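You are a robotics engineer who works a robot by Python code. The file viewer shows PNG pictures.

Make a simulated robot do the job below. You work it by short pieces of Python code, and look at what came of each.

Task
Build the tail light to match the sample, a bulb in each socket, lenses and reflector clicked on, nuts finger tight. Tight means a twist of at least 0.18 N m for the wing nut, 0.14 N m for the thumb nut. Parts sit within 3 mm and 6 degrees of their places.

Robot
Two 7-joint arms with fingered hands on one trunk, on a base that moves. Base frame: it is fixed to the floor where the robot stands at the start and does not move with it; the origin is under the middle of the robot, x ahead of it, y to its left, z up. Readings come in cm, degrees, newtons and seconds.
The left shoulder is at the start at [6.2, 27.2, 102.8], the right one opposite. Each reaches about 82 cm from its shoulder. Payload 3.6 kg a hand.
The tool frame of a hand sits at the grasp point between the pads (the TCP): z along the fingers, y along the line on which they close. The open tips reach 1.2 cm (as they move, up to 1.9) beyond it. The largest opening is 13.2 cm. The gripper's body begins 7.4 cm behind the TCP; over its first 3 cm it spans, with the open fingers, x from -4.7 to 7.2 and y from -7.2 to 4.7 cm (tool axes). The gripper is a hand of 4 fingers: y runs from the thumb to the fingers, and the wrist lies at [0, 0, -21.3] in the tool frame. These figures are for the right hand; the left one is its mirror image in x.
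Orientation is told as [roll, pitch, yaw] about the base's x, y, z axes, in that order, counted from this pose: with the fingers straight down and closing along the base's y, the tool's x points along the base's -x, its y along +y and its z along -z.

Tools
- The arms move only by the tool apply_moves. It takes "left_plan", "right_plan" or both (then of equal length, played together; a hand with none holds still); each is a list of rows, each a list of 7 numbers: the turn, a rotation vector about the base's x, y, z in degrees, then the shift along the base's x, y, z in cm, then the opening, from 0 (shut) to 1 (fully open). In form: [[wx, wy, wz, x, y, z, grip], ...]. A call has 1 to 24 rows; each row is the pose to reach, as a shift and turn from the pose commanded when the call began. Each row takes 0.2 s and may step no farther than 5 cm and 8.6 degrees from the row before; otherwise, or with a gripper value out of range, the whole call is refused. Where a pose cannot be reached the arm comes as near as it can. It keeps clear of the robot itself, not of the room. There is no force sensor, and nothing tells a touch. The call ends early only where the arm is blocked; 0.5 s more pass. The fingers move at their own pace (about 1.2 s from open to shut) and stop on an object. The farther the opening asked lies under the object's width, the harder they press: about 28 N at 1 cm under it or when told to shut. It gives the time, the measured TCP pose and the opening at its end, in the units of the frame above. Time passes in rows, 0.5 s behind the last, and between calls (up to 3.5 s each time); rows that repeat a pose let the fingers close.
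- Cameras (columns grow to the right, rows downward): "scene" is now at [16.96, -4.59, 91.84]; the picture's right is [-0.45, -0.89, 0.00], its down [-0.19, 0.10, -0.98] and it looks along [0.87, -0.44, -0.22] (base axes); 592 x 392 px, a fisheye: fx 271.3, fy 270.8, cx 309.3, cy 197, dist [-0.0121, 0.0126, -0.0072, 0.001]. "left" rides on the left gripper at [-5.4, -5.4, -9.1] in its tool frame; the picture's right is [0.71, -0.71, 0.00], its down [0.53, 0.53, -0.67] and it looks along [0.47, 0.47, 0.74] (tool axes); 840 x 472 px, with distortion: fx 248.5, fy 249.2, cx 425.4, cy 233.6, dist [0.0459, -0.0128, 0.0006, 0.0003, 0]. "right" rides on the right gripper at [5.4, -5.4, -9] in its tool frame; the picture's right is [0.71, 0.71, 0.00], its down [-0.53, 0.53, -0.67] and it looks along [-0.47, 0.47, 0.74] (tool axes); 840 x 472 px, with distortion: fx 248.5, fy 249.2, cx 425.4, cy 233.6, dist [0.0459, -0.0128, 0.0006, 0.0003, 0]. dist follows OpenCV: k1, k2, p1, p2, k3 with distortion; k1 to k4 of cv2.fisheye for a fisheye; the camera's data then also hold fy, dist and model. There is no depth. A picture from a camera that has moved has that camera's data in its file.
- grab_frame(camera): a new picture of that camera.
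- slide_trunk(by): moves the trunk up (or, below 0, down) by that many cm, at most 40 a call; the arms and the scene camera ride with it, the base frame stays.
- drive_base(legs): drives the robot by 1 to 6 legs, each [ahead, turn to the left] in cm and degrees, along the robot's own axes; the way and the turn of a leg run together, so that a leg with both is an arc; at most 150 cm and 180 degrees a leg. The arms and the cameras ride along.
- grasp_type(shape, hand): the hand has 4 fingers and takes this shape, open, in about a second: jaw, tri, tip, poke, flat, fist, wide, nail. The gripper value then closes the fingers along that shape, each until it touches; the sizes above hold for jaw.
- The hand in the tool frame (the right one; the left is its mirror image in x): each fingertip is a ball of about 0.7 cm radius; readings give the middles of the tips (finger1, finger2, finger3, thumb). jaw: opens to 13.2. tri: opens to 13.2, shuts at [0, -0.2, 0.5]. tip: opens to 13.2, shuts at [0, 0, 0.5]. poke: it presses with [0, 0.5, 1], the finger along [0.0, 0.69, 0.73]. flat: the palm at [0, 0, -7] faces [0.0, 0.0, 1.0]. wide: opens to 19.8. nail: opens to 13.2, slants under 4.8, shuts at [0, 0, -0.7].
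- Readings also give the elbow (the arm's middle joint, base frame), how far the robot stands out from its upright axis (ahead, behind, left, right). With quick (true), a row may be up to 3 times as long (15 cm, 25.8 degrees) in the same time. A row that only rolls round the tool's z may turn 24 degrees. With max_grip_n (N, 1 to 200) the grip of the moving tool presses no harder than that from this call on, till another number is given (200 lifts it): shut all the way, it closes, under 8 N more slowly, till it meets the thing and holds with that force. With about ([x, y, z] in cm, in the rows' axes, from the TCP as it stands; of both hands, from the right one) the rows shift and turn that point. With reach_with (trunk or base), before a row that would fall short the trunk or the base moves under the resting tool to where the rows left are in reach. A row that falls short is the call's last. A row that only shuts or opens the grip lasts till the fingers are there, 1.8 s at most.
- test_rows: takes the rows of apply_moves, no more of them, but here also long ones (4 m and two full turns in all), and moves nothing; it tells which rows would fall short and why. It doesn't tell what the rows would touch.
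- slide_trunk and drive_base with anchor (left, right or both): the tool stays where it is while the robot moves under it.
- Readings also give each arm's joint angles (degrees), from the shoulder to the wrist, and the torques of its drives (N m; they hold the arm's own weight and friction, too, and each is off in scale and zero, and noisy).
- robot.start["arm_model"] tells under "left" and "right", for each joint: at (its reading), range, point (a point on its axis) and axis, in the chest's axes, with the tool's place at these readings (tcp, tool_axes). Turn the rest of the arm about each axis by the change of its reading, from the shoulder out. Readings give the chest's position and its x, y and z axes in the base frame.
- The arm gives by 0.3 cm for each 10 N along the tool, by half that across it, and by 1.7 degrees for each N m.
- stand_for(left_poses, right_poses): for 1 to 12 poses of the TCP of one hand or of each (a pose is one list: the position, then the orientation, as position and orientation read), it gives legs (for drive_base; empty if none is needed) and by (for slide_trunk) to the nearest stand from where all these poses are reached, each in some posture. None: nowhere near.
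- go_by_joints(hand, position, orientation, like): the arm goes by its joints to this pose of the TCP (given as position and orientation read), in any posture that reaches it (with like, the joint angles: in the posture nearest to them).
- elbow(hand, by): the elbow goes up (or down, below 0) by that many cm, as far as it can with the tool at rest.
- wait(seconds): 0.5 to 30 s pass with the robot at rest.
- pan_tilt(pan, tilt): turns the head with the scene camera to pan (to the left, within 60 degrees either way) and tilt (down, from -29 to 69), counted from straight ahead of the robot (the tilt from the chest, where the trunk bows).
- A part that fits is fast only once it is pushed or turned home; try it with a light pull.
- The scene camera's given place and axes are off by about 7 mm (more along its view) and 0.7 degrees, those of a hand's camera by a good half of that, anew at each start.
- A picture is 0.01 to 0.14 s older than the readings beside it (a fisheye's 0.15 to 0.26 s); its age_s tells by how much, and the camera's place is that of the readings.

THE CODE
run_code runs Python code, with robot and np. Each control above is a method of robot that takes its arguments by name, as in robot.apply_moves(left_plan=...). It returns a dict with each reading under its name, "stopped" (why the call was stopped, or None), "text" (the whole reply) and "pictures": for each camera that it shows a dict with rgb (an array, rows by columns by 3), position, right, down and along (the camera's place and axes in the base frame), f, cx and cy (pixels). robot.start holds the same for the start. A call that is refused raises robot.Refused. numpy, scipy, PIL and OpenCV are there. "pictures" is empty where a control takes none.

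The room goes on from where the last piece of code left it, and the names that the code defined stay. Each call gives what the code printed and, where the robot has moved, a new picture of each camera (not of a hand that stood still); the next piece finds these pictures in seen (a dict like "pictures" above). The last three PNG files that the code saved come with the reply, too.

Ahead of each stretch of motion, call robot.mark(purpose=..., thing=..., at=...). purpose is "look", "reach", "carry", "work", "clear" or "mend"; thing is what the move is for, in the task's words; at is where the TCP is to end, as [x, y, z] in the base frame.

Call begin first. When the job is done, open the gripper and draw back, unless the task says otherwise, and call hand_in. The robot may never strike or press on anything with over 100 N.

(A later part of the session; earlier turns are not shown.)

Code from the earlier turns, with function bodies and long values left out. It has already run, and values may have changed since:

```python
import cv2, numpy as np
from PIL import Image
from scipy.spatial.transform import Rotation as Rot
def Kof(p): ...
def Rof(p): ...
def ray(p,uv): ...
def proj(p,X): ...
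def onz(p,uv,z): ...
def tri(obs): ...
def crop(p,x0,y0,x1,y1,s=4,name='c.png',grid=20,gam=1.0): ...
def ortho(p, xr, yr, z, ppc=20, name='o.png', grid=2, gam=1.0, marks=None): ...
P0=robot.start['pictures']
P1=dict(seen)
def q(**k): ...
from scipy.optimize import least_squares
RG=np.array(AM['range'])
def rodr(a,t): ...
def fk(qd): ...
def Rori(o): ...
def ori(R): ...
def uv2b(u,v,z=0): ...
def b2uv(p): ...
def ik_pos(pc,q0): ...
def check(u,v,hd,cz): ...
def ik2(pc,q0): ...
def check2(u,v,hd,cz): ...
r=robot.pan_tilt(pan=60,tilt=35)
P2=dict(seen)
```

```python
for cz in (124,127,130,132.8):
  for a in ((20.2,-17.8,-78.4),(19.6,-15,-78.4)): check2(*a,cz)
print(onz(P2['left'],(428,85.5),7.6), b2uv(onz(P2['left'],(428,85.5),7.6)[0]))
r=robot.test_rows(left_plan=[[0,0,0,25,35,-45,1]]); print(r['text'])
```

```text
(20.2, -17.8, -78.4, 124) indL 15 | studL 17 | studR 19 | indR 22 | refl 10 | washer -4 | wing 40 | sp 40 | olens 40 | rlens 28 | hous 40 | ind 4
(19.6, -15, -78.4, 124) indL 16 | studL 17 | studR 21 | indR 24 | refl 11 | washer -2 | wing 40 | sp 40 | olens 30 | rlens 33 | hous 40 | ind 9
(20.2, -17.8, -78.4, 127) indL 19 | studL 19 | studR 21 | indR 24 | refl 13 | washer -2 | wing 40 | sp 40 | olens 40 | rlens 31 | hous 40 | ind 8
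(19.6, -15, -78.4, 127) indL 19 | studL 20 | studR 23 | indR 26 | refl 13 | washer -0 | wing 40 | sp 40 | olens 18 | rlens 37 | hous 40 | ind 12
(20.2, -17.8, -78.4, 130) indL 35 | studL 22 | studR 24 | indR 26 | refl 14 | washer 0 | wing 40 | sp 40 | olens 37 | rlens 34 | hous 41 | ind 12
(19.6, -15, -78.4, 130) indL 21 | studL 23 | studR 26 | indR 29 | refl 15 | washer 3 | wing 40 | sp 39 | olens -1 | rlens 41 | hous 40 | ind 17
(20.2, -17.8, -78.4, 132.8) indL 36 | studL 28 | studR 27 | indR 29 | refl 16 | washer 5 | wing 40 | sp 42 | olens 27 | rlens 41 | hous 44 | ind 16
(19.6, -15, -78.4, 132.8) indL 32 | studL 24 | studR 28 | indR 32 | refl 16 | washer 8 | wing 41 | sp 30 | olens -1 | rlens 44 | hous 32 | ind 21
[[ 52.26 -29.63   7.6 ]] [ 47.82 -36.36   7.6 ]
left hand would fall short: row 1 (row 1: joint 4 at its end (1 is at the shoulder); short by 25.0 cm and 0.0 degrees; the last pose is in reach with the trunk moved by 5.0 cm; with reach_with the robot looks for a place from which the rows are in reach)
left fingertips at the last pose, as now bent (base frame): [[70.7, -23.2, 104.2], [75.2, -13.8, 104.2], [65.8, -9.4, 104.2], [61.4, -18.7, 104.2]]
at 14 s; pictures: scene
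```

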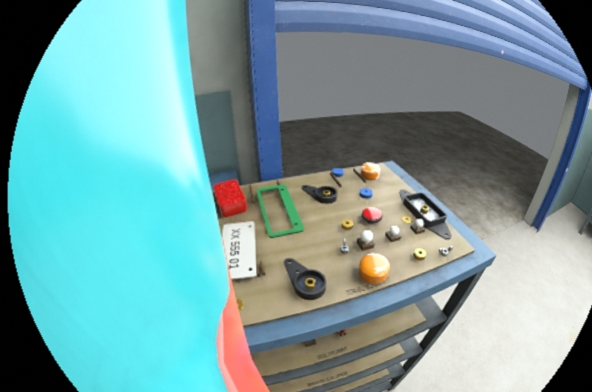

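```python
robot.mark(purpose='mend',thing='base clear of the cart',at=[41,-50.5,149.6])
r=robot.drive_base(legs=[[-2,-3]]); print(r['text'])
```

```text
time_s: 15.1
left_position: [40.8, -50.47, 149.59]
left_orientation: [0.0, 0.0, -73.5]
left_opening: 13.19
left_shape: jaw
left_fingertips: [[-7.31, 0.0, 0.5], [-0.03, 7.3, 0.55], [7.34, 0.0, 0.46], [-0.02, -7.2, 0.5]]
left_joint angles: [129.6, 35.4, -76.1, 58.7, -54.4, 115.1, -29.8]
left_joint torques: [10.11, 5.77, 5.46, -2.1, -0.04, 0.0, -0.02]
left_elbow: [56.86, -30.35, 157.11]
right_position: [-0.44, -55.84, 152.48]
right_orientation: [0.1, 0.1, -73.5]
right_opening: 13.2
right_shape: jaw
right_fingertips: [[7.2, 0.02, 0.46], [0.03, 7.22, 0.52], [-7.2, 0.04, 0.53], [-0.05, -7.41, 0.45]]
right_joint angles: [153.8, 74.5, -116.1, 81.1, 136.4, -115.1, -56.7]
right_joint torques: [7.01, -4.45, 3.84, -2.33, -0.03, 0.01, 0.06]
right_elbow: [-18.45, -37.61, 159.74]
trunk travel left (down, up): [-60.5, 7.0]
robot x, y, heading: [22.16, -13.06, -73.5]
stands out: [49.6, 25.8, 35.2, 53.7]
chest position: [22.17, -13.01, 132.76]
chest axes: [[0.2819, -0.9595, -0.0024], [0.9595, 0.2819, 0.0], [0.0007, -0.0024, 1.0]]
head pan, tilt: [59.9, 34.9]
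at 15 s; pictures: scene, right, left
```

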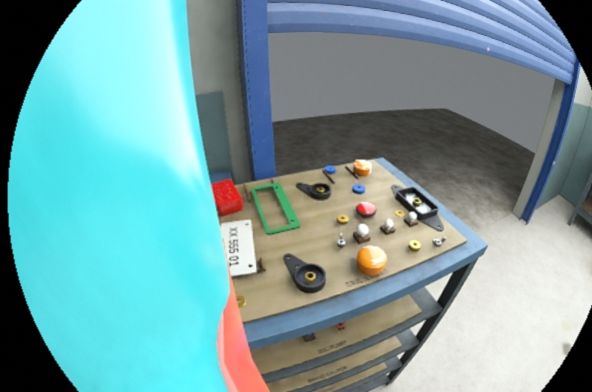

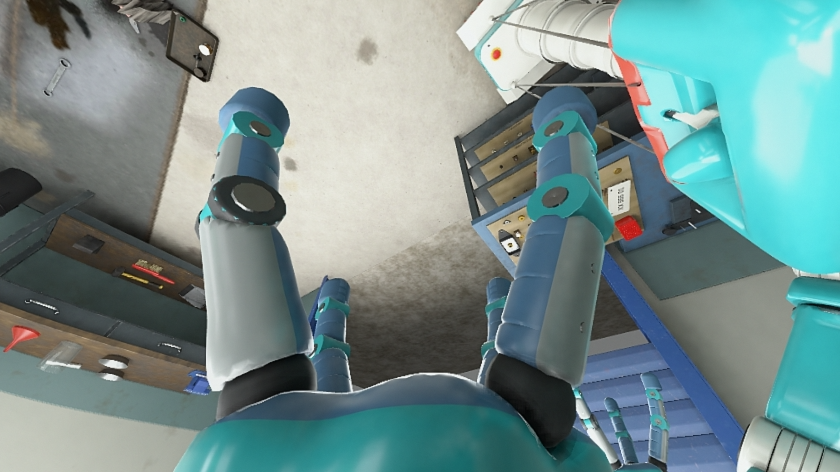

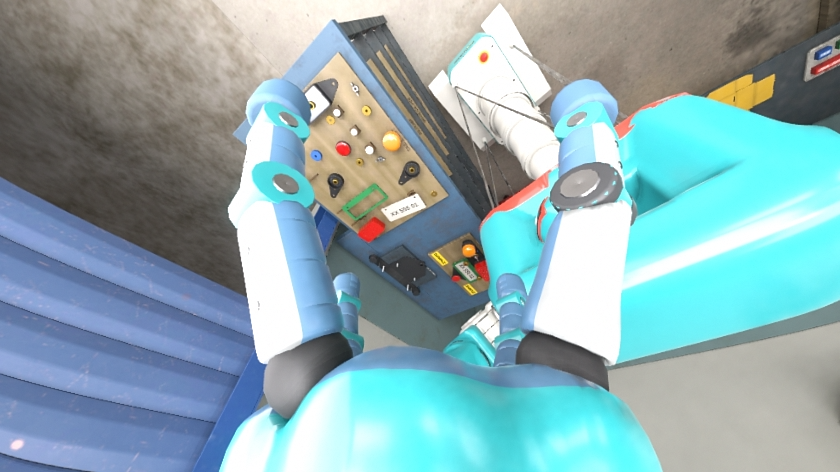

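```python
import pickle, time
LOG=[]   # all hand pictures with readings
class St: pass
st=St(); st.r=r
def chest():
    return np.array(st.r['chest position']), np.array(st.r['chest axes']).T
def ikfull(p,o,q0,w=0.01):
    c,Rc=chest(); pc=Rc.T@(np.array(p,float)-c); Rt=Rc.T@Rori(o); q0=np.array(q0,float)
    def f(x):
        pp,R,_=fk(x); m=np.minimum(x-RG[:,0],RG[:,1]-x)
        return np.r_[3*(pp-pc),100*Rot.from_matrix(R@Rt.T).as_rotvec(),w*np.maximum(0,40-m),0.001*(x-q0)]
    r=least_squares(f,np.clip(q0,RG[:,0]+1,RG[:,1]-1),bounds=(RG[:,0],RG[:,1]),max_nfev=100)
    pp,R,pts=fk(r.x); return r.x.round(1),round(np.linalg.norm(pp-pc),2),(Rc@pts[3]+c).round(1)
for p,y in (([72,-40,108],171),([81.5,-44,89],171),([85,-15,98],200),([91.4,4,93],233),([89.2,20,93],233),([88.3,26.5,95],233),([76.6,10,92],233),([69,-16,89],180),([57,-16.5,89],180)):
    for q0 in ([40,55,-40,80,80,-85,0],[-30,40,50,80,70,-90,0]):
        print(p,y,*ikfull(p,[0,0,y],q0))
```

```text
[72, -40, 108] 171 [ 59.9  84.3 -68.3 111.7  90.1 -76.7  15.5] 0.0 [ 81.  -13.3 135.9]
[72, -40, 108] 171 [ 54.1  83.  -60.6 111.5  88.5 -79.9  15.4] 0.0 [ 81.1 -13.  134.4]
[81.5, -44, 89] 171 [ 34.7  56.3 -45.8  68.   69.2 -73.2 -13.2] 0.0 [ 76.8 -17.  119.6]
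[81.5, -44, 89] 171 [ 31.5  53.2 -37.3  67.8  63.5 -77.3 -15. ] 0.0 [ 76.  -16.6 117.9]
[85, -15, 98] 200 [ 11.5 113.5 -65.9 112.   99.4 -33.1   7.2] 0.0 [ 78.6   0.1 143.1]
[85, -15, 98] 200 [-37.3  67.8  21.7 109.6  70.9 -81.2   3.3] 0.0 [ 74.2  11.3 124.6]
[91.4, 4, 93] 233 [-59.4 106.9 -24.7  87.  164.  -20.8 -36.9] 0.01 [ 78.5   3.2 140.2]
[91.4, 4, 93] 233 [-41.1  43.4  45.   88.1  59.2 -87.1  -7.3] 0.0 [ 65.2  16.  117.3]
[89.2, 20, 93] 233 [-66.   86.5 -20.4  66.4 164.  -33.9 -57.7] 1.94 [ 74.7  12.6 135.5]
[89.2, 20, 93] 233 [-42.3  32.8  67.4  75.2  51.  -91.8 -37.7] 0.0 [ 60.4  17.4 115.2]
[88.3, 26.5, 95] 233 [-66.   78.5 -18.5  51.4 164.  -46.1 -67.1] 2.55 [ 72.4  15.6 133.5]
[88.3, 26.5, 95] 233 [-43.1  33.8  77.5  66.7  48.1 -94.1 -49.8] 0.0 [ 60.6  18.  116.2]
[76.6, 10, 92] 233 [  -5.4  110.4 -101.   115.   103.6   16.    17. ] 0.0 [ 78.6   2.4 141.2]
[76.6, 10, 92] 233 [-49.7  12.8  55.7 114.5  48.  -94.3 -16.2] 0.0 [ 48.9  18.2 113.1]
[69, -16, 89] 180 [-27.4  76.  -20.9 128.   48.2 -62.8  22.8] 0.0 [ 76.6   7.6 125.2]
[69, -16, 89] 180 [-32.2  64.4 -10.  127.6  46.6 -72.3  13.4] 0.0 [ 73.2  10.6 121. ]
[57, -16.5, 89] 180 [-13.2  66.1 -44.7 140.5  29.4 -78.5  44.4] 0.0 [ 75.4   4.3 118.5]
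[57, -16.5, 89] 180 [-19.5  60.6 -36.6 140.2  28.9 -82.1  37.6] 0.0 [ 73.1   6.7 116.8]
at 15 s; pictures: none, as the robot has not moved
```

```python
def note(r,show=True):
    st.r=r
    p=r.get('pictures',{}).get('left') if r.get('pictures') else None
    if p is not None: keep(p,r)
    if show: rep(r)
    return r
def keep(p,r):
    p=dict(p); p['tcp']=np.array(r['left_position'],float); p['ori']=np.array(r['left_orientation'],float); p['tips']=np.array(r['left_fingertips']); p['t']=r['time_s']; p['open']=r['left_opening']; p['raw']={k:np.array(p[k]) for k in('position','right','down','along')}
    LOG.append(p); return p
def rep(r):
    print('t',r['time_s'],'pos',r['left_position'],'ori',r['left_orientation'],'open',r['left_opening'],'| cmd',st.p.round(2),st.o,'g',round(st.g,3),'| q',r['left_joint angles'],'tq',r['left_joint torques'],'| img',len(LOG)-1, ('STOPPED '+str(r['stopped'])) if r['stopped'] else '')
def snap():
    g=robot.grab_frame(camera='left'); return keep(g['pictures']['left'],st.r)
q,_,el=ikfull([73,-42,106],[0,0,171],[35,60,-35,105,75,-90,10],w=0.002); print(q,el)
robot.mark(purpose='reach',thing='spacer',at=[73,-42,106])
st.p=np.array([73,-42,106.]); st.o=np.array([0,0,171.]); st.g=1.0
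r=robot.go_by_joints(hand='left',position=[73,-42,106],orientation=[0,0,171],like=q.tolist()); note(r); print(r['text'])
p=snap()
```

```text
[ 43.5  74.6 -46.6 104.8  81.7 -86.9  11.9] [ 80.6 -14.1 129.3]
t 20.8 pos [72.93, -41.94, 105.95] ori [0.1, -0.1, 170.8] open 13.19 | cmd [ 73. -42. 106.] [  0.   0. 171.] g 1.0 | q [44.4, 75.0, -47.7, 104.9, 82.3, -86.3, 11.9] tq [8.75, 9.86, 8.95, 1.7, 0.06, -0.04, 0.01] | img -1 
time_s: 20.8
left_position: [72.93, -41.94, 105.95]
left_orientation: [0.1, -0.1, 170.8]
left_opening: 13.19
left_shape: jaw
left_fingertips: [[-7.31, 0.0, 0.5], [-0.03, 7.3, 0.55], [7.34, 0.0, 0.46], [-0.02, -7.2, 0.5]]
left_joint angles: [44.4, 75.0, -47.7, 104.9, 82.3, -86.3, 11.9]
left_joint torques: [8.75, 9.86, 8.95, 1.7, 0.06, -0.04, 0.01]
left_elbow: [80.31, -14.24, 129.64]
right_position: [-0.52, -55.66, 152.33]
right_orientation: [0.1, 0.1, -73.6]
right_opening: 13.2
right_shape: jaw
right_fingertips: [[7.2, 0.02, 0.46], [0.03, 7.22, 0.52], [-7.2, 0.04, 0.53], [-0.05, -7.41, 0.45]]
right_joint angles: [153.8, 74.6, -116.2, 81.3, 136.4, -114.9, -56.7]
right_joint torques: [7.2, -4.54, 4.05, -2.43, -0.03, -0.01, 0.05]
right_elbow: [-18.48, -37.83, 159.81]
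trunk travel left (down, up): [-60.5, 7.0]
robot x, y, heading: [22.16, -13.06, -73.5]
stands out: [49.9, 26.0, 62.5, 53.8]
chest position: [22.19, -12.93, 132.9]
chest axes: [[0.2817, -0.9595, -0.0019], [0.9595, 0.2817, 0.0], [0.0005, -0.0018, 1.0]]
head pan, tilt: [59.9, 34.9]
at 21 s; pictures: scene, left
```

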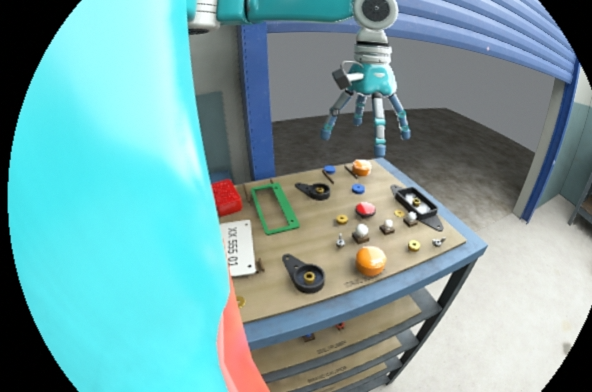

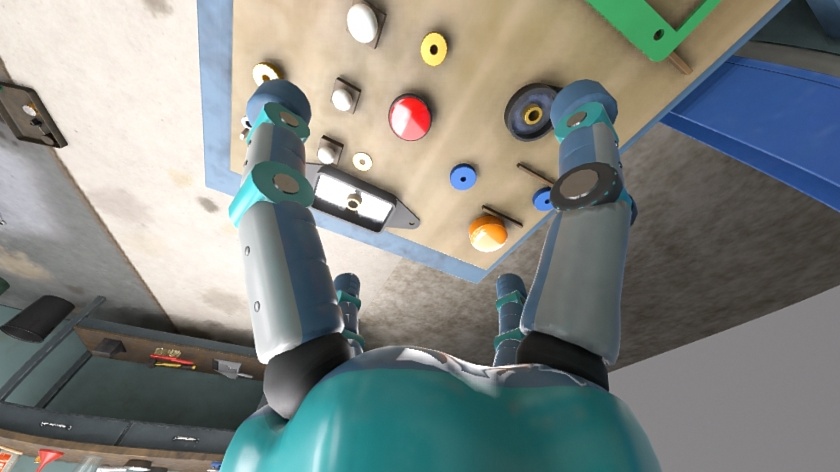

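```python
P3=dict(seen)
crop(LOG[0],290,0,570,280,4,'a.png')
crop(P3['scene'],300,0,450,170,6,'b.png')
crop(P3['scene'],205,140,480,320,5,'c.png')
print({k:v for k,v in LOG[0].items() if k not in('rgb','raw')})
print(seen['left']['position'],seen['left']['along'])
```

```text
{'position': array([ 68.46, -35.84, 115.18]), 'right': array([ 0.81,  0.58, -0.  ]), 'down': array([ 0.44, -0.6 ,  0.67]), 'along': array([ 0.39, -0.54, -0.74]), 'f': 248.5, 'cx': 425.4, 'cy': 233.6, 'fy': 249.2, 'dist': array([ 0.05, -0.01,  0.  ,  0.  ,  0.  ]), 'model': 'radial', 'age_s': 0.099, 'tcp': array([ 72.93, -41.94, 105.95]), 'ori': array([  0.1,  -0.1, 170.8]), 'tips': array([[-7.31,  0.  ,  0.5 ],
       [-0.03,  7.3 ,  0.55],
       [ 7.34,  0.  ,  0.46],
       [-0.02, -7.2 ,  0.5 ]]), 't': 20.8, 'open': 13.19}
[ 68.46 -35.84 115.18] [ 0.39 -0.54 -0.74]
at 21 s; pictures: a.png, b.png, c.png
```

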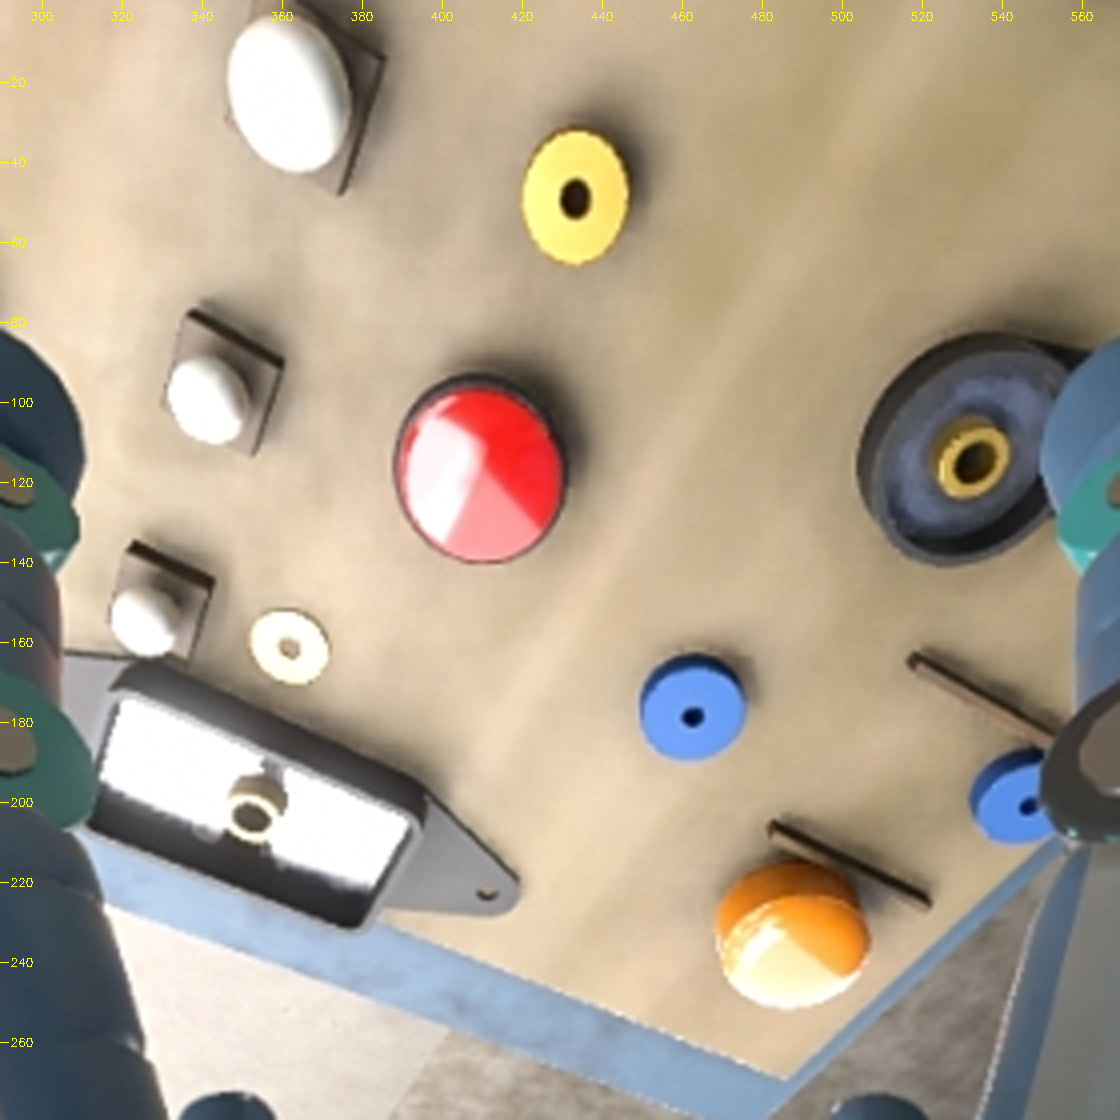

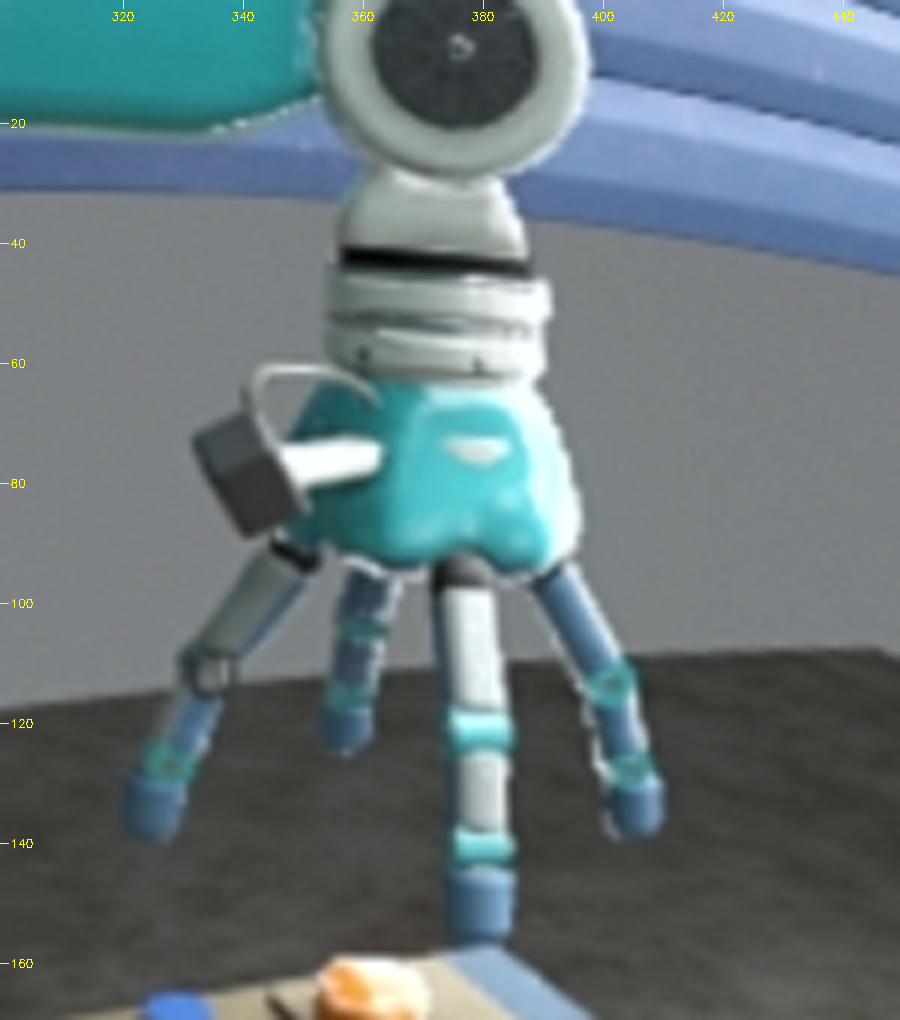

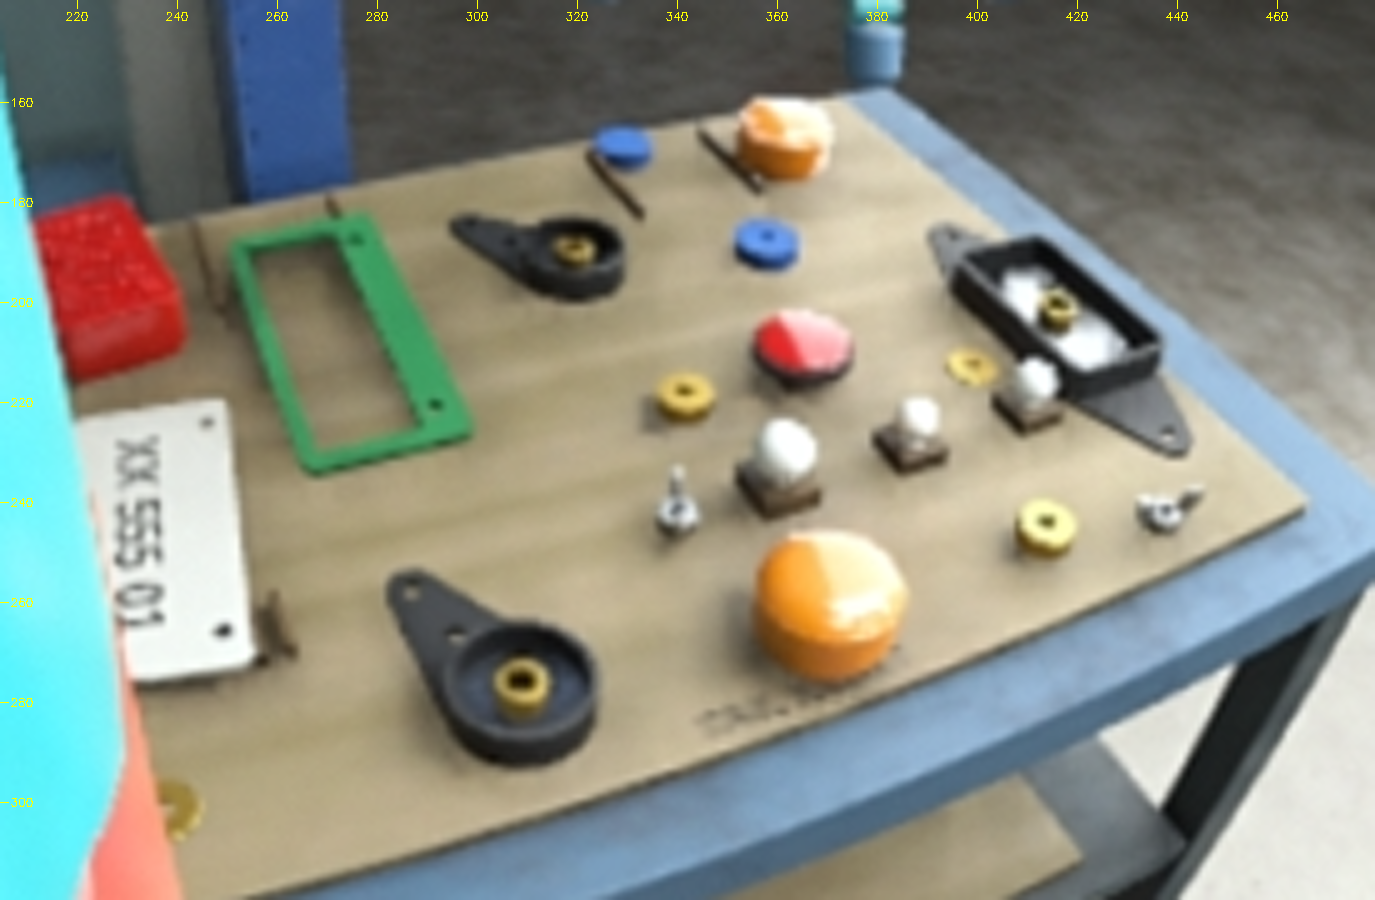

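```python
def RO(o): return Rot.from_euler('xyz',o,degrees=True)
def plan(wps,v=4.0,w=8.0,blend=2.0,ease=True,minrows=1):
    """wps: list of (pos, ori or yaw or None, grip or None) -> list of 7-vectors (pos, ori, grip)"""
    P=[np.r_[st.p,st.o,st.g]]
    for wp in wps:
        wp=list(wp)+[None]*(3-len(wp)); p,o,g=wp; l=P[-1]
        p=l[:3] if p is None else np.array(p,float)
        o=l[3:6] if o is None else (np.array([0,0,o],float) if np.isscalar(o) else np.array(o,float))
        P.append(np.r_[p,o,l[6] if g is None else g])
    P=np.array(P); d=np.diff(P,axis=0)
    c=np.maximum(np.maximum(np.linalg.norm(d[:,:3],axis=1)/v,np.linalg.norm(d[:,3:6],axis=1)/w),1e-3)
    s=np.r_[0,np.cumsum(c)]; L=s[-1]; N=400; ss=np.linspace(0,L,N)
    Q=np.array([np.interp(ss,s,P[:,k]) for k in range(7)]).T
    h=int(min(N/4,blend/v/L*N)) if len(P)>2 else 0
    if h>0:
        E=np.r_[2*Q[0]-Q[h:0:-1],Q,2*Q[-1]-Q[-2:-h-2:-1]]; k=np.ones(2*h+1)/(2*h+1)
        Q=np.array([np.convolve(E[:,j],k,'valid') for j in range(7)]).T
    n=max(minrows,int(np.ceil(L+(1.0 if ease and L>1 else 0)-1e-6)))
    wt=np.ones(n)
    if ease and n>2: wt[0]=0.6; wt[-1]=0.45
    t=np.cumsum(wt)/wt.sum()*L
    return [np.array([np.interp(x,ss,Q[:,k]) for k in range(7)]) for x in t]
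def torows(A):
    rows=[]; prev=np.zeros(3); R0=RO(st.o)
    for a in A:
        rv=(RO(a[3:6])*R0.inv()).as_rotvec(degrees=True); n=np.linalg.norm(rv)
        if n>1e-6:
            cands=[rv/n*(n+360*k) for k in(-2,-1,0,1)]; rv=min(cands,key=lambda z:np.linalg.norm(z-prev))
        prev=rv; rows.append([float(x) for x in np.r_[rv,a[:3]-st.p,np.clip(a[6],0,1)].round(4)])
    return rows
def play(A,show=True,**kw):
    r=None
    for i in range(0,len(A),24):
        B=A[i:i+24]; r=robot.apply_moves(left_plan=torows(B),**kw)
        if r['stopped']:
            print(r['text'].splitlines()[-1]); st.p=np.array(r['left_position'],float)
            o=np.array(r['left_orientation'],float); o[2]+=360*round((B[-1][5]-o[2])/360); st.o=o; st.g=B[-1][6]; note(r); raise RuntimeError('stopped: '+str(r['stopped']))
        st.p=B[-1][:3].copy(); st.o=B[-1][3:6].copy(); st.g=float(B[-1][6]); note(r,show)
    return r
def go(*wps,v=4.0,w=8.0,blend=2.0,ease=True,minrows=1,show=True,**kw):
    return play(plan(wps,v,w,blend,ease,minrows),show,**kw)
def test(*wps,v=4.0,w=8.0,blend=2.0):
    A=plan(wps,v,w,blend)
    if len(A)>24: A=[A[int(round(i))] for i in np.linspace(0,len(A)-1,24)]
    print(len(A),robot.test_rows(left_plan=torows(A))['text'])
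sp=onz(LOG[0],(462.7,178.5),88.4)[0]; print(sp, tri([(LOG[0],(462.7,178.5)),(P3['scene'],(358,186.7))]))
robot.mark(purpose='reach',thing='spacer',at=[sp[0],sp[1],95])
r=go(([sp[0],sp[1],95],232.7,0.38)); print(r['left_fingertips'], list(r['pictures']))
```

```text
[ 80.88 -45.52  88.4 ] (array([ 80.7 , -45.27,  88.82]), [0.1, 0.1])
t 23.1 pos [80.84, -45.54, 95.0] ori [-0.1, 0.1, -127.1] open 5.34 | cmd [ 80.88 -45.52  95.  ] [  0.    0.  232.7] g 0.38 | q [40.4, 61.2, -48.1, 74.1, 74.0, -78.2, 53.0] tq [9.85, 10.7, 8.05, 2.46, -0.03, 0.11, -0.02] | img 0 
[[-3.27, 0.07, 0.48], [-0.04, 3.2, 0.48], [3.2, -0.04, 0.54], [-0.03, -3.32, 0.57]] []
at 23 s; pictures: scene, left
```

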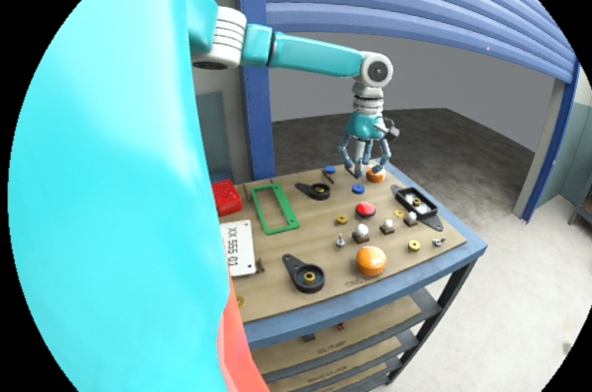

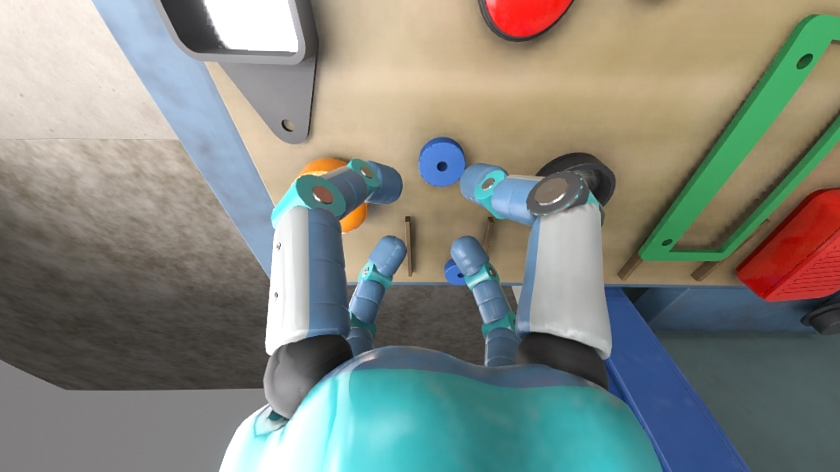

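```python
p=snap(); print(len(LOG)-1)
crop(LOG[1],260,90,530,300,5,'a.png')
crop(LOG[1],600,0,840,300,4,'b.png')
crop(LOG[0],470,0,760,240,4,'c.png')
for p in LOG:
    Rt=Rori(p['ori']); print((Rt.T@(p['position']-p['tcp'])).round(3), (Rof(p)@Rt).round(4).tolist())
```

```text
1
[-5.4  -5.29 -9.23] [[0.7075, -0.7066, 0.0001], [0.5261, 0.5267, -0.6676], [0.4716, 0.4724, 0.7445]]
[-5.38 -5.55 -9.18] [[0.7095, -0.7048, -0.0005], [0.5256, 0.5295, -0.6658], [0.4694, 0.472, 0.7462]]
at 23 s; pictures: a.png, b.png, c.png
```

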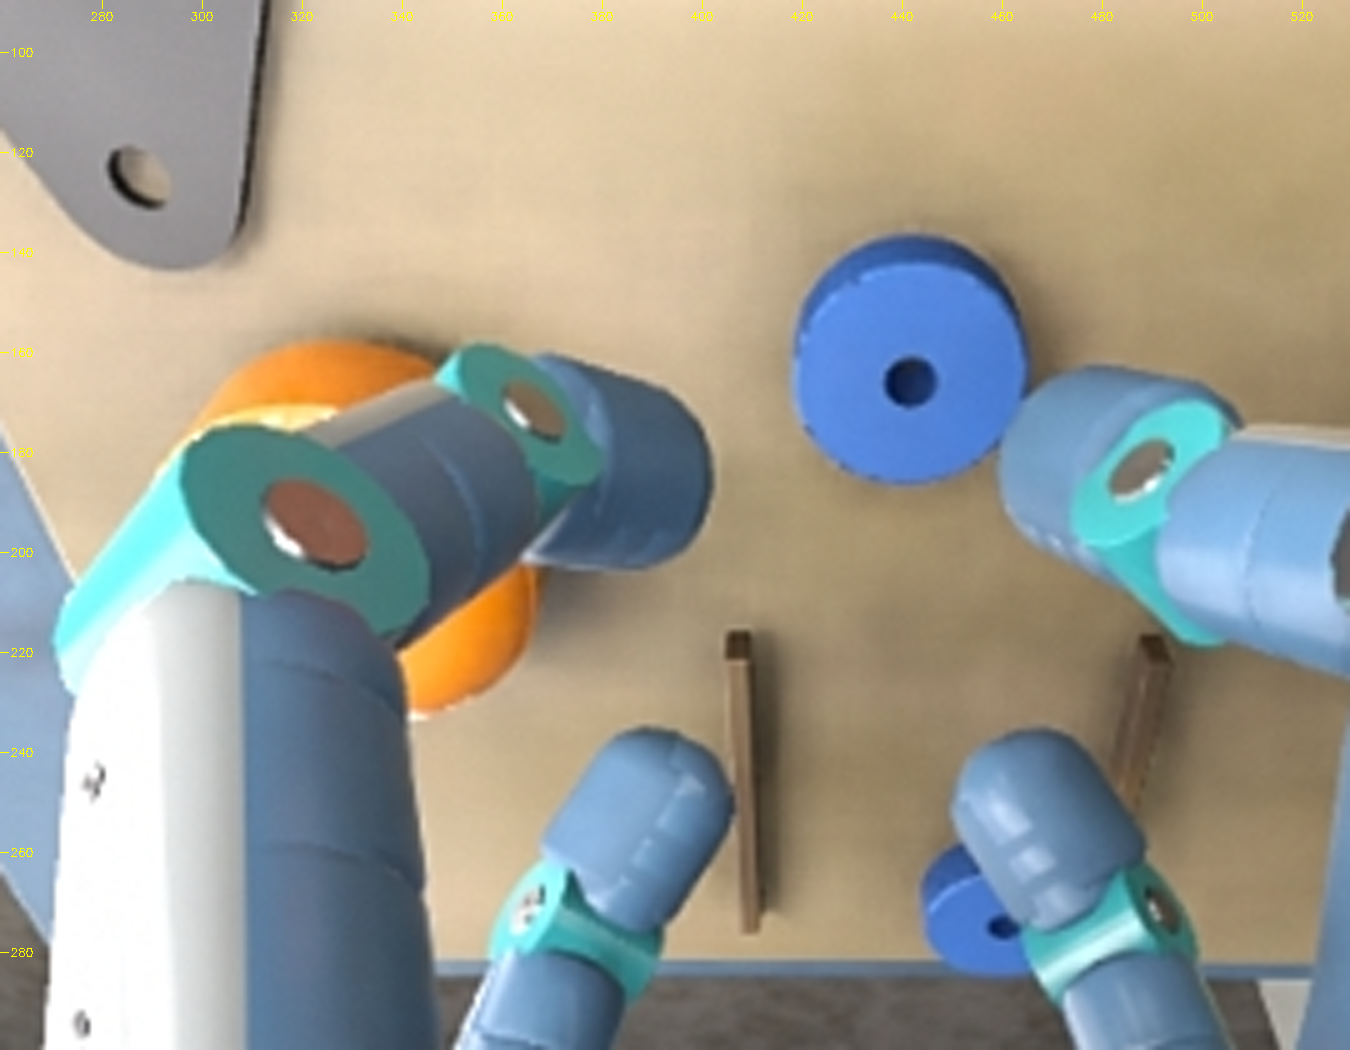

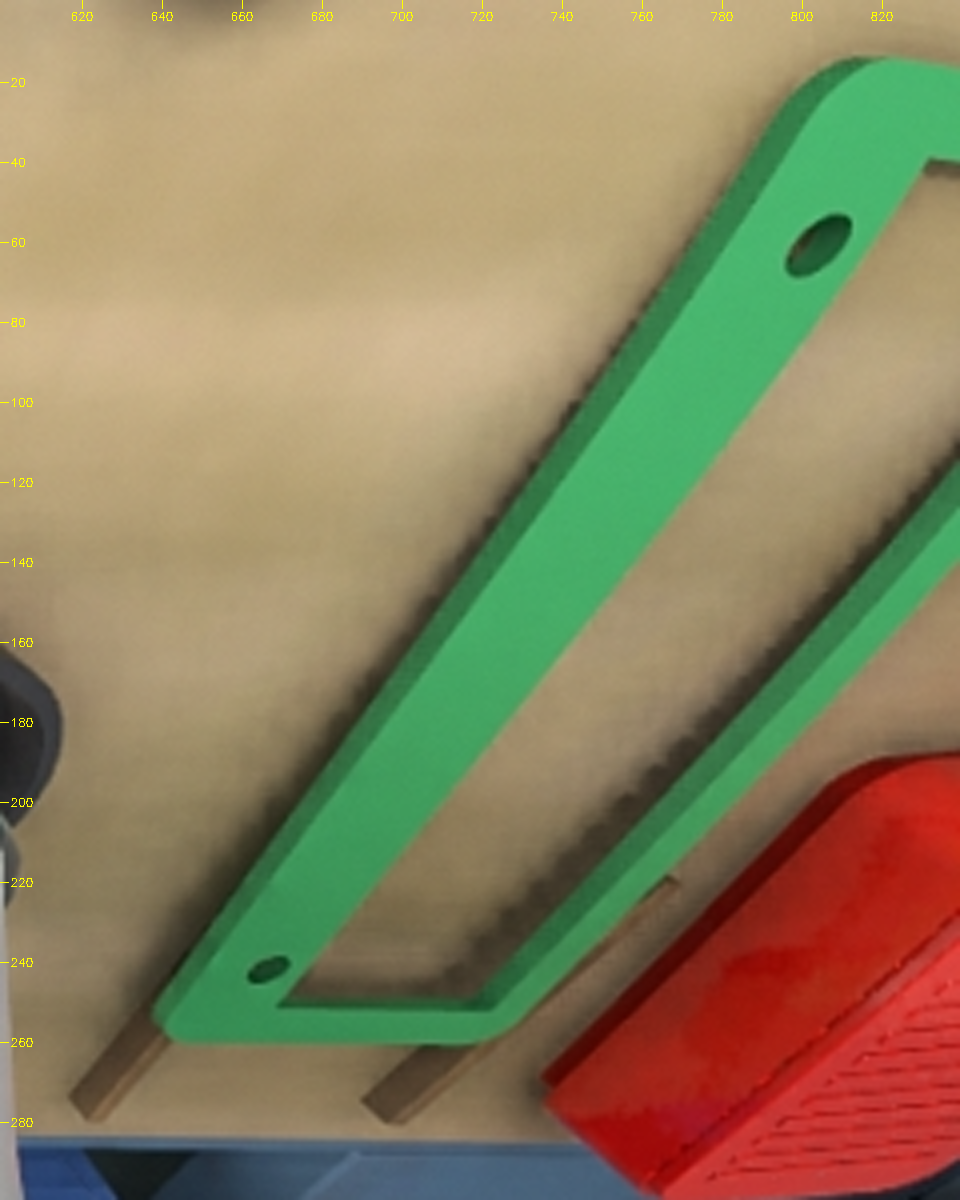

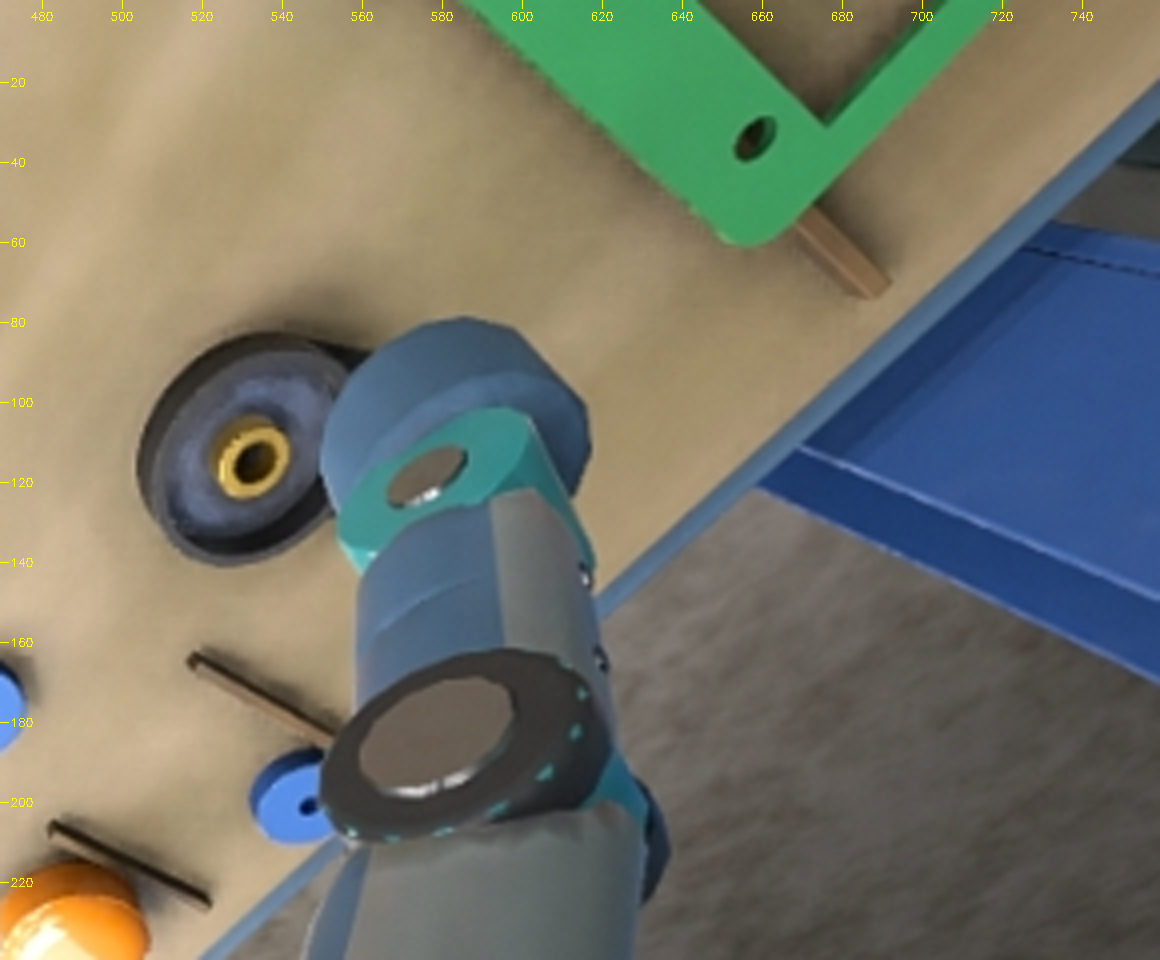

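```python
from scipy.ndimage import map_coordinates, gaussian_filter
def edgefit(p,uv,r0,ch=None,sign=0,rng=0.45,n=48,arc=None,pts=False):
    """ellipse centre from radial edges round uv; r0 = radius px (scalar or (rx,ry,ang))"""
    im=p['rgb'].astype(float); im=im.mean(2) if ch is None else im@np.array(ch,float)
    c=np.array(uv,float); E=(r0,r0,0) if np.isscalar(r0) else r0
    for it in range(3):
        Q=[]
        for a in (np.linspace(0,2*np.pi,n,endpoint=False) if arc is None else np.radians(np.linspace(*arc,n))):
            ca,sa=np.cos(np.radians(E[2])),np.sin(np.radians(E[2]))
            d=np.array([[ca,-sa],[sa,ca]])@[E[0]*np.cos(a),E[1]*np.sin(a)]; L=np.linalg.norm(d); d/=L
            t=np.arange(L-max(1.5,L*rng),L+max(1.5,L*rng),0.1); v=map_coordinates(im,[c[1]+t*d[1],c[0]+t*d[0]],order=3,prefilter=False)
            g=np.gradient(v); g=np.abs(g) if sign==0 else g*sign; Q.append(c+t[np.argmax(g)]*d)
        Q=np.array(Q,np.float32); (cx,cy),(a,b),ang=cv2.fitEllipse(Q); c=np.array([cx,cy]); E=(a/2,b/2,ang); rng=min(rng,0.25)
    return (c,E,Q) if pts else c
CAL=np.zeros(6); DP={}
def posed(raw,cal,dp=None):
    R=np.array([raw['right'],raw['down'],raw['along']],float); u_,_,vt=np.linalg.svd(R); R=u_@vt
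    pos=raw['position']+R.T@cal[:3]; R=Rot.from_rotvec(np.radians(cal[3:6])).as_matrix()@R
    if dp is not None: pos=pos+dp[:3]; R=R@Rot.from_rotvec(np.radians(dp[3:])).as_matrix()
    return pos,R
def cam(i,cal=None,dp='auto'):
    p=LOG[i]; pos,R=posed(p['raw'],CAL if cal is None else cal,DP.get(i%len(LOG)) if isinstance(dp,str) else dp)
    q=dict(p); q['position']=pos; q['right'],q['down'],q['along']=R; return q
OBS={}
def ob(name,i,uv,s=0.4): OBS.setdefault(name,{})[i%len(LOG)]=(np.array(uv,float),s)
PTS={}
def ba(sp=0.03,sr=0.05,verbose=True,extra=None):
    global CAL,DP
    names=[k for k in OBS if len(OBS[k])>1]; views=sorted({i for k in names for i in OBS[k]})
    X0=np.array([tri([(cam(i),o[0]) for i,o in OBS[k].items()])[0] for k in names])
    nv=len(views); byv={i:[(j,*OBS[k][i]) for j,k in enumerate(names) if i in OBS[k]] for i in views}
    def f(x,det=False):
        cal=x[:6]; dp=x[6:6+6*nv].reshape(nv,6); X=x[6+6*nv:].reshape(-1,3); res=[cal[:3]/0.4,cal[3:]/0.4,(dp[:,:3]/sp).ravel(),(dp[:,3:]/sr).ravel()]; D={}
        for a,i in enumerate(views):
            c=cam(i,cal,dp[a]); L=byv[i]; e=proj(c,X[[l[0] for l in L]])-np.array([l[1] for l in L]); res.append((e/np.array([l[2] for l in L])[:,None]).ravel())
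            if det:
                for l,ee in zip(L,e): D.setdefault(names[l[0]],[]).append((i,round(float(np.linalg.norm(ee)),1)))
        if extra: res.append(extra(dict(zip(names,X)),cal))
        return D if det else np.concatenate(res)
    x0=np.r_[CAL,np.concatenate([DP.get(i,np.zeros(6)) for i in views]),X0.ravel()]
    r=least_squares(f,x0,loss='soft_l1',f_scale=2,max_nfev=25)
    CAL=r.x[:6]; DP={i:r.x[6+6*a:12+6*a] for a,i in enumerate(views)}; X=r.x[6+6*nv:].reshape(-1,3); D=f(r.x,True)
    sd=np.sqrt(np.diag(np.linalg.pinv(r.jac.T@r.jac)))
    print('CAL',CAL.round(3),'sd',sd[:6].round(3),'cost',round(r.cost,1))
    for j,k in enumerate(names):
        PTS[k]=X[j]
        if verbose is True or (verbose and k in verbose): print('%-9s'%k,X[j].round(2),'uv',b2uv(X[j])[:2].round(2),'sd',sd[6+6*nv+3*j:][:3].round(2),D[k])
    if verbose is True: print({i:DP[i].round(2).tolist() for i in views})
for k,i,uv,r0 in [('sp1',0,(462.7,178.6),2.7),('sp1',1,(441.7,166),5),('sp2',0,(546.5,201),2.3),('sp2',1,(460,275),2.7),('hoF',0,(411.3,222.5),2.5),('hoF',1,(287.5,125),6),('frF',0,(658.3,34),5),('frF',1,(666.7,241.7),4.5)]:
    c,E,Q=edgefit(LOG[i],uv,r0,pts=True); print(k,i,c,np.array(E)); ob(k,i,c if np.linalg.norm(c-uv)<1 else uv,0.3)
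for k,i,uv in [('frC',0,(676,31)),('frC',1,(669,251)),('sAn',0,(483,206.5)),('sAn',1,(407.2,220.7)),('sAf',0,(521,225.5)),('sAf',1,(409.8,275.7)),('sBn',0,(517.7,165)),('sBn',1,(491,222))]: ob(k,i,uv,0.7)
ba()
```

```text
sp1 0 [462.86 178.81] [ 2.3   2.66 68.25]
sp1 1 [441.66 165.98] [ 4.83  5.2  71.93]
sp2 0 [546.59 201.26] [ 1.93  2.24 36.93]
sp2 1 [460.31 275.05] [ 2.28  3.12 97.67]
hoF 0 [411.3  223.23] [ 1.48  2.76 92.15]
hoF 1 [287.42 124.93] [  5.11   7.22 136.58]
frF 0 [658.51  34.28] [ 3.79  6.7  41.6 ]
frF 1 [666.69 241.99] [ 2.74  5.76 65.51]
CAL [-0.08 -0.13 -0.11 -0.23  0.14  0.15] sd [0.17 0.29 0.32 0.25 0.37 0.39] cost 4.0
sp1       [ 79.73 -44.72  90.26] uv [ 73.02 -55.  ] sd [0.12 0.08 0.56] [(0, 0.0), (1, 0.0)]
sp2       [ 89.88 -41.21  90.05] uv [ 83.54 -52.88] sd [0.23 0.11 0.51] [(0, 0.4), (1, 0.3)]
hoF       [ 78.3  -52.96  90.94] uv [ 70.5  -62.97] sd [0.28 0.48 0.97] [(0, 0.1), (1, 0.0)]
frF       [ 83.71 -26.81  90.11] uv [ 79.37 -37.78] sd [0.12 0.19 0.44] [(0, 0.1), (1, 0.1)]
frC       [ 84.53 -25.98  90.16] uv [ 80.29 -37.07] sd [0.14 0.21 0.45] [(0, 0.0), (1, 0.0)]
sAn       [ 84.67 -46.4   89.63] uv [ 77.69 -57.33] sd [0.26 0.12 0.61] [(0, 0.4), (1, 0.2)]
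sAf       [ 90.7  -45.61  89.89] uv [ 83.77 -57.36] sd [0.34 0.14 0.57] [(0, 0.6), (1, 0.4)]
sBn       [ 83.84 -40.22  89.72] uv [ 77.69 -51.09] sd [0.17 0.11 0.53] [(0, 1.1), (1, 0.7)]
{0: [-0.0, 0.0, -0.0, -0.0, -0.0, 0.01], 1: [0.0, -0.0, 0.0, 0.0, 0.0, -0.01]}
at 23 s; pictures: none, as the robot has not moved
```

```python
P4=dict(seen)
def tipsW(p): return p['tcp']+p['tips']@Rori(p['ori']).T
def over(p,pts,x0,y0,x1,y1,s,name,rad=None,gam=1.0,grid=20):
    crop(p,x0,y0,x1,y1,s,name,gam=gam,grid=grid); im=np.array(Image.open(name))
    for X in np.array(pts,float).reshape(-1,3):
        u=proj(p,X)[0]; c=(int(round((u[0]-x0+.5)*s)),int(round((u[1]-y0+.5)*s)))
        if abs(c[0])>5000: continue
        cv2.circle(im,c,1,(255,0,255),-1)
        if rad:
            d=X-p['position']; d/=np.linalg.norm(d); a=np.cross(d,[0.3,0.1,1]); a/=np.linalg.norm(a); b=np.cross(d,a)
            for t in np.linspace(0,6.283,40):
                w=proj(p,X+rad*(np.cos(t)*a+np.sin(t)*b))[0]; cv2.circle(im,(int(round((w[0]-x0+.5)*s)),int(round((w[1]-y0+.5)*s))),1,(255,0,255),-1)
    Image.fromarray(im).save(name)
over(P4['scene'],tipsW(LOG[1]),315,130,425,230,10,'a.png',0.7,grid=10)
over(P3['scene'],tipsW(LOG[0]),310,100,420,200,10,'b.png',0.7,grid=10)
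over(LOG[1],tipsW(LOG[1]),350,140,520,290,6,'c.png',0.7)
```

```text
at 23 s; pictures: a.png, b.png, c.png
```

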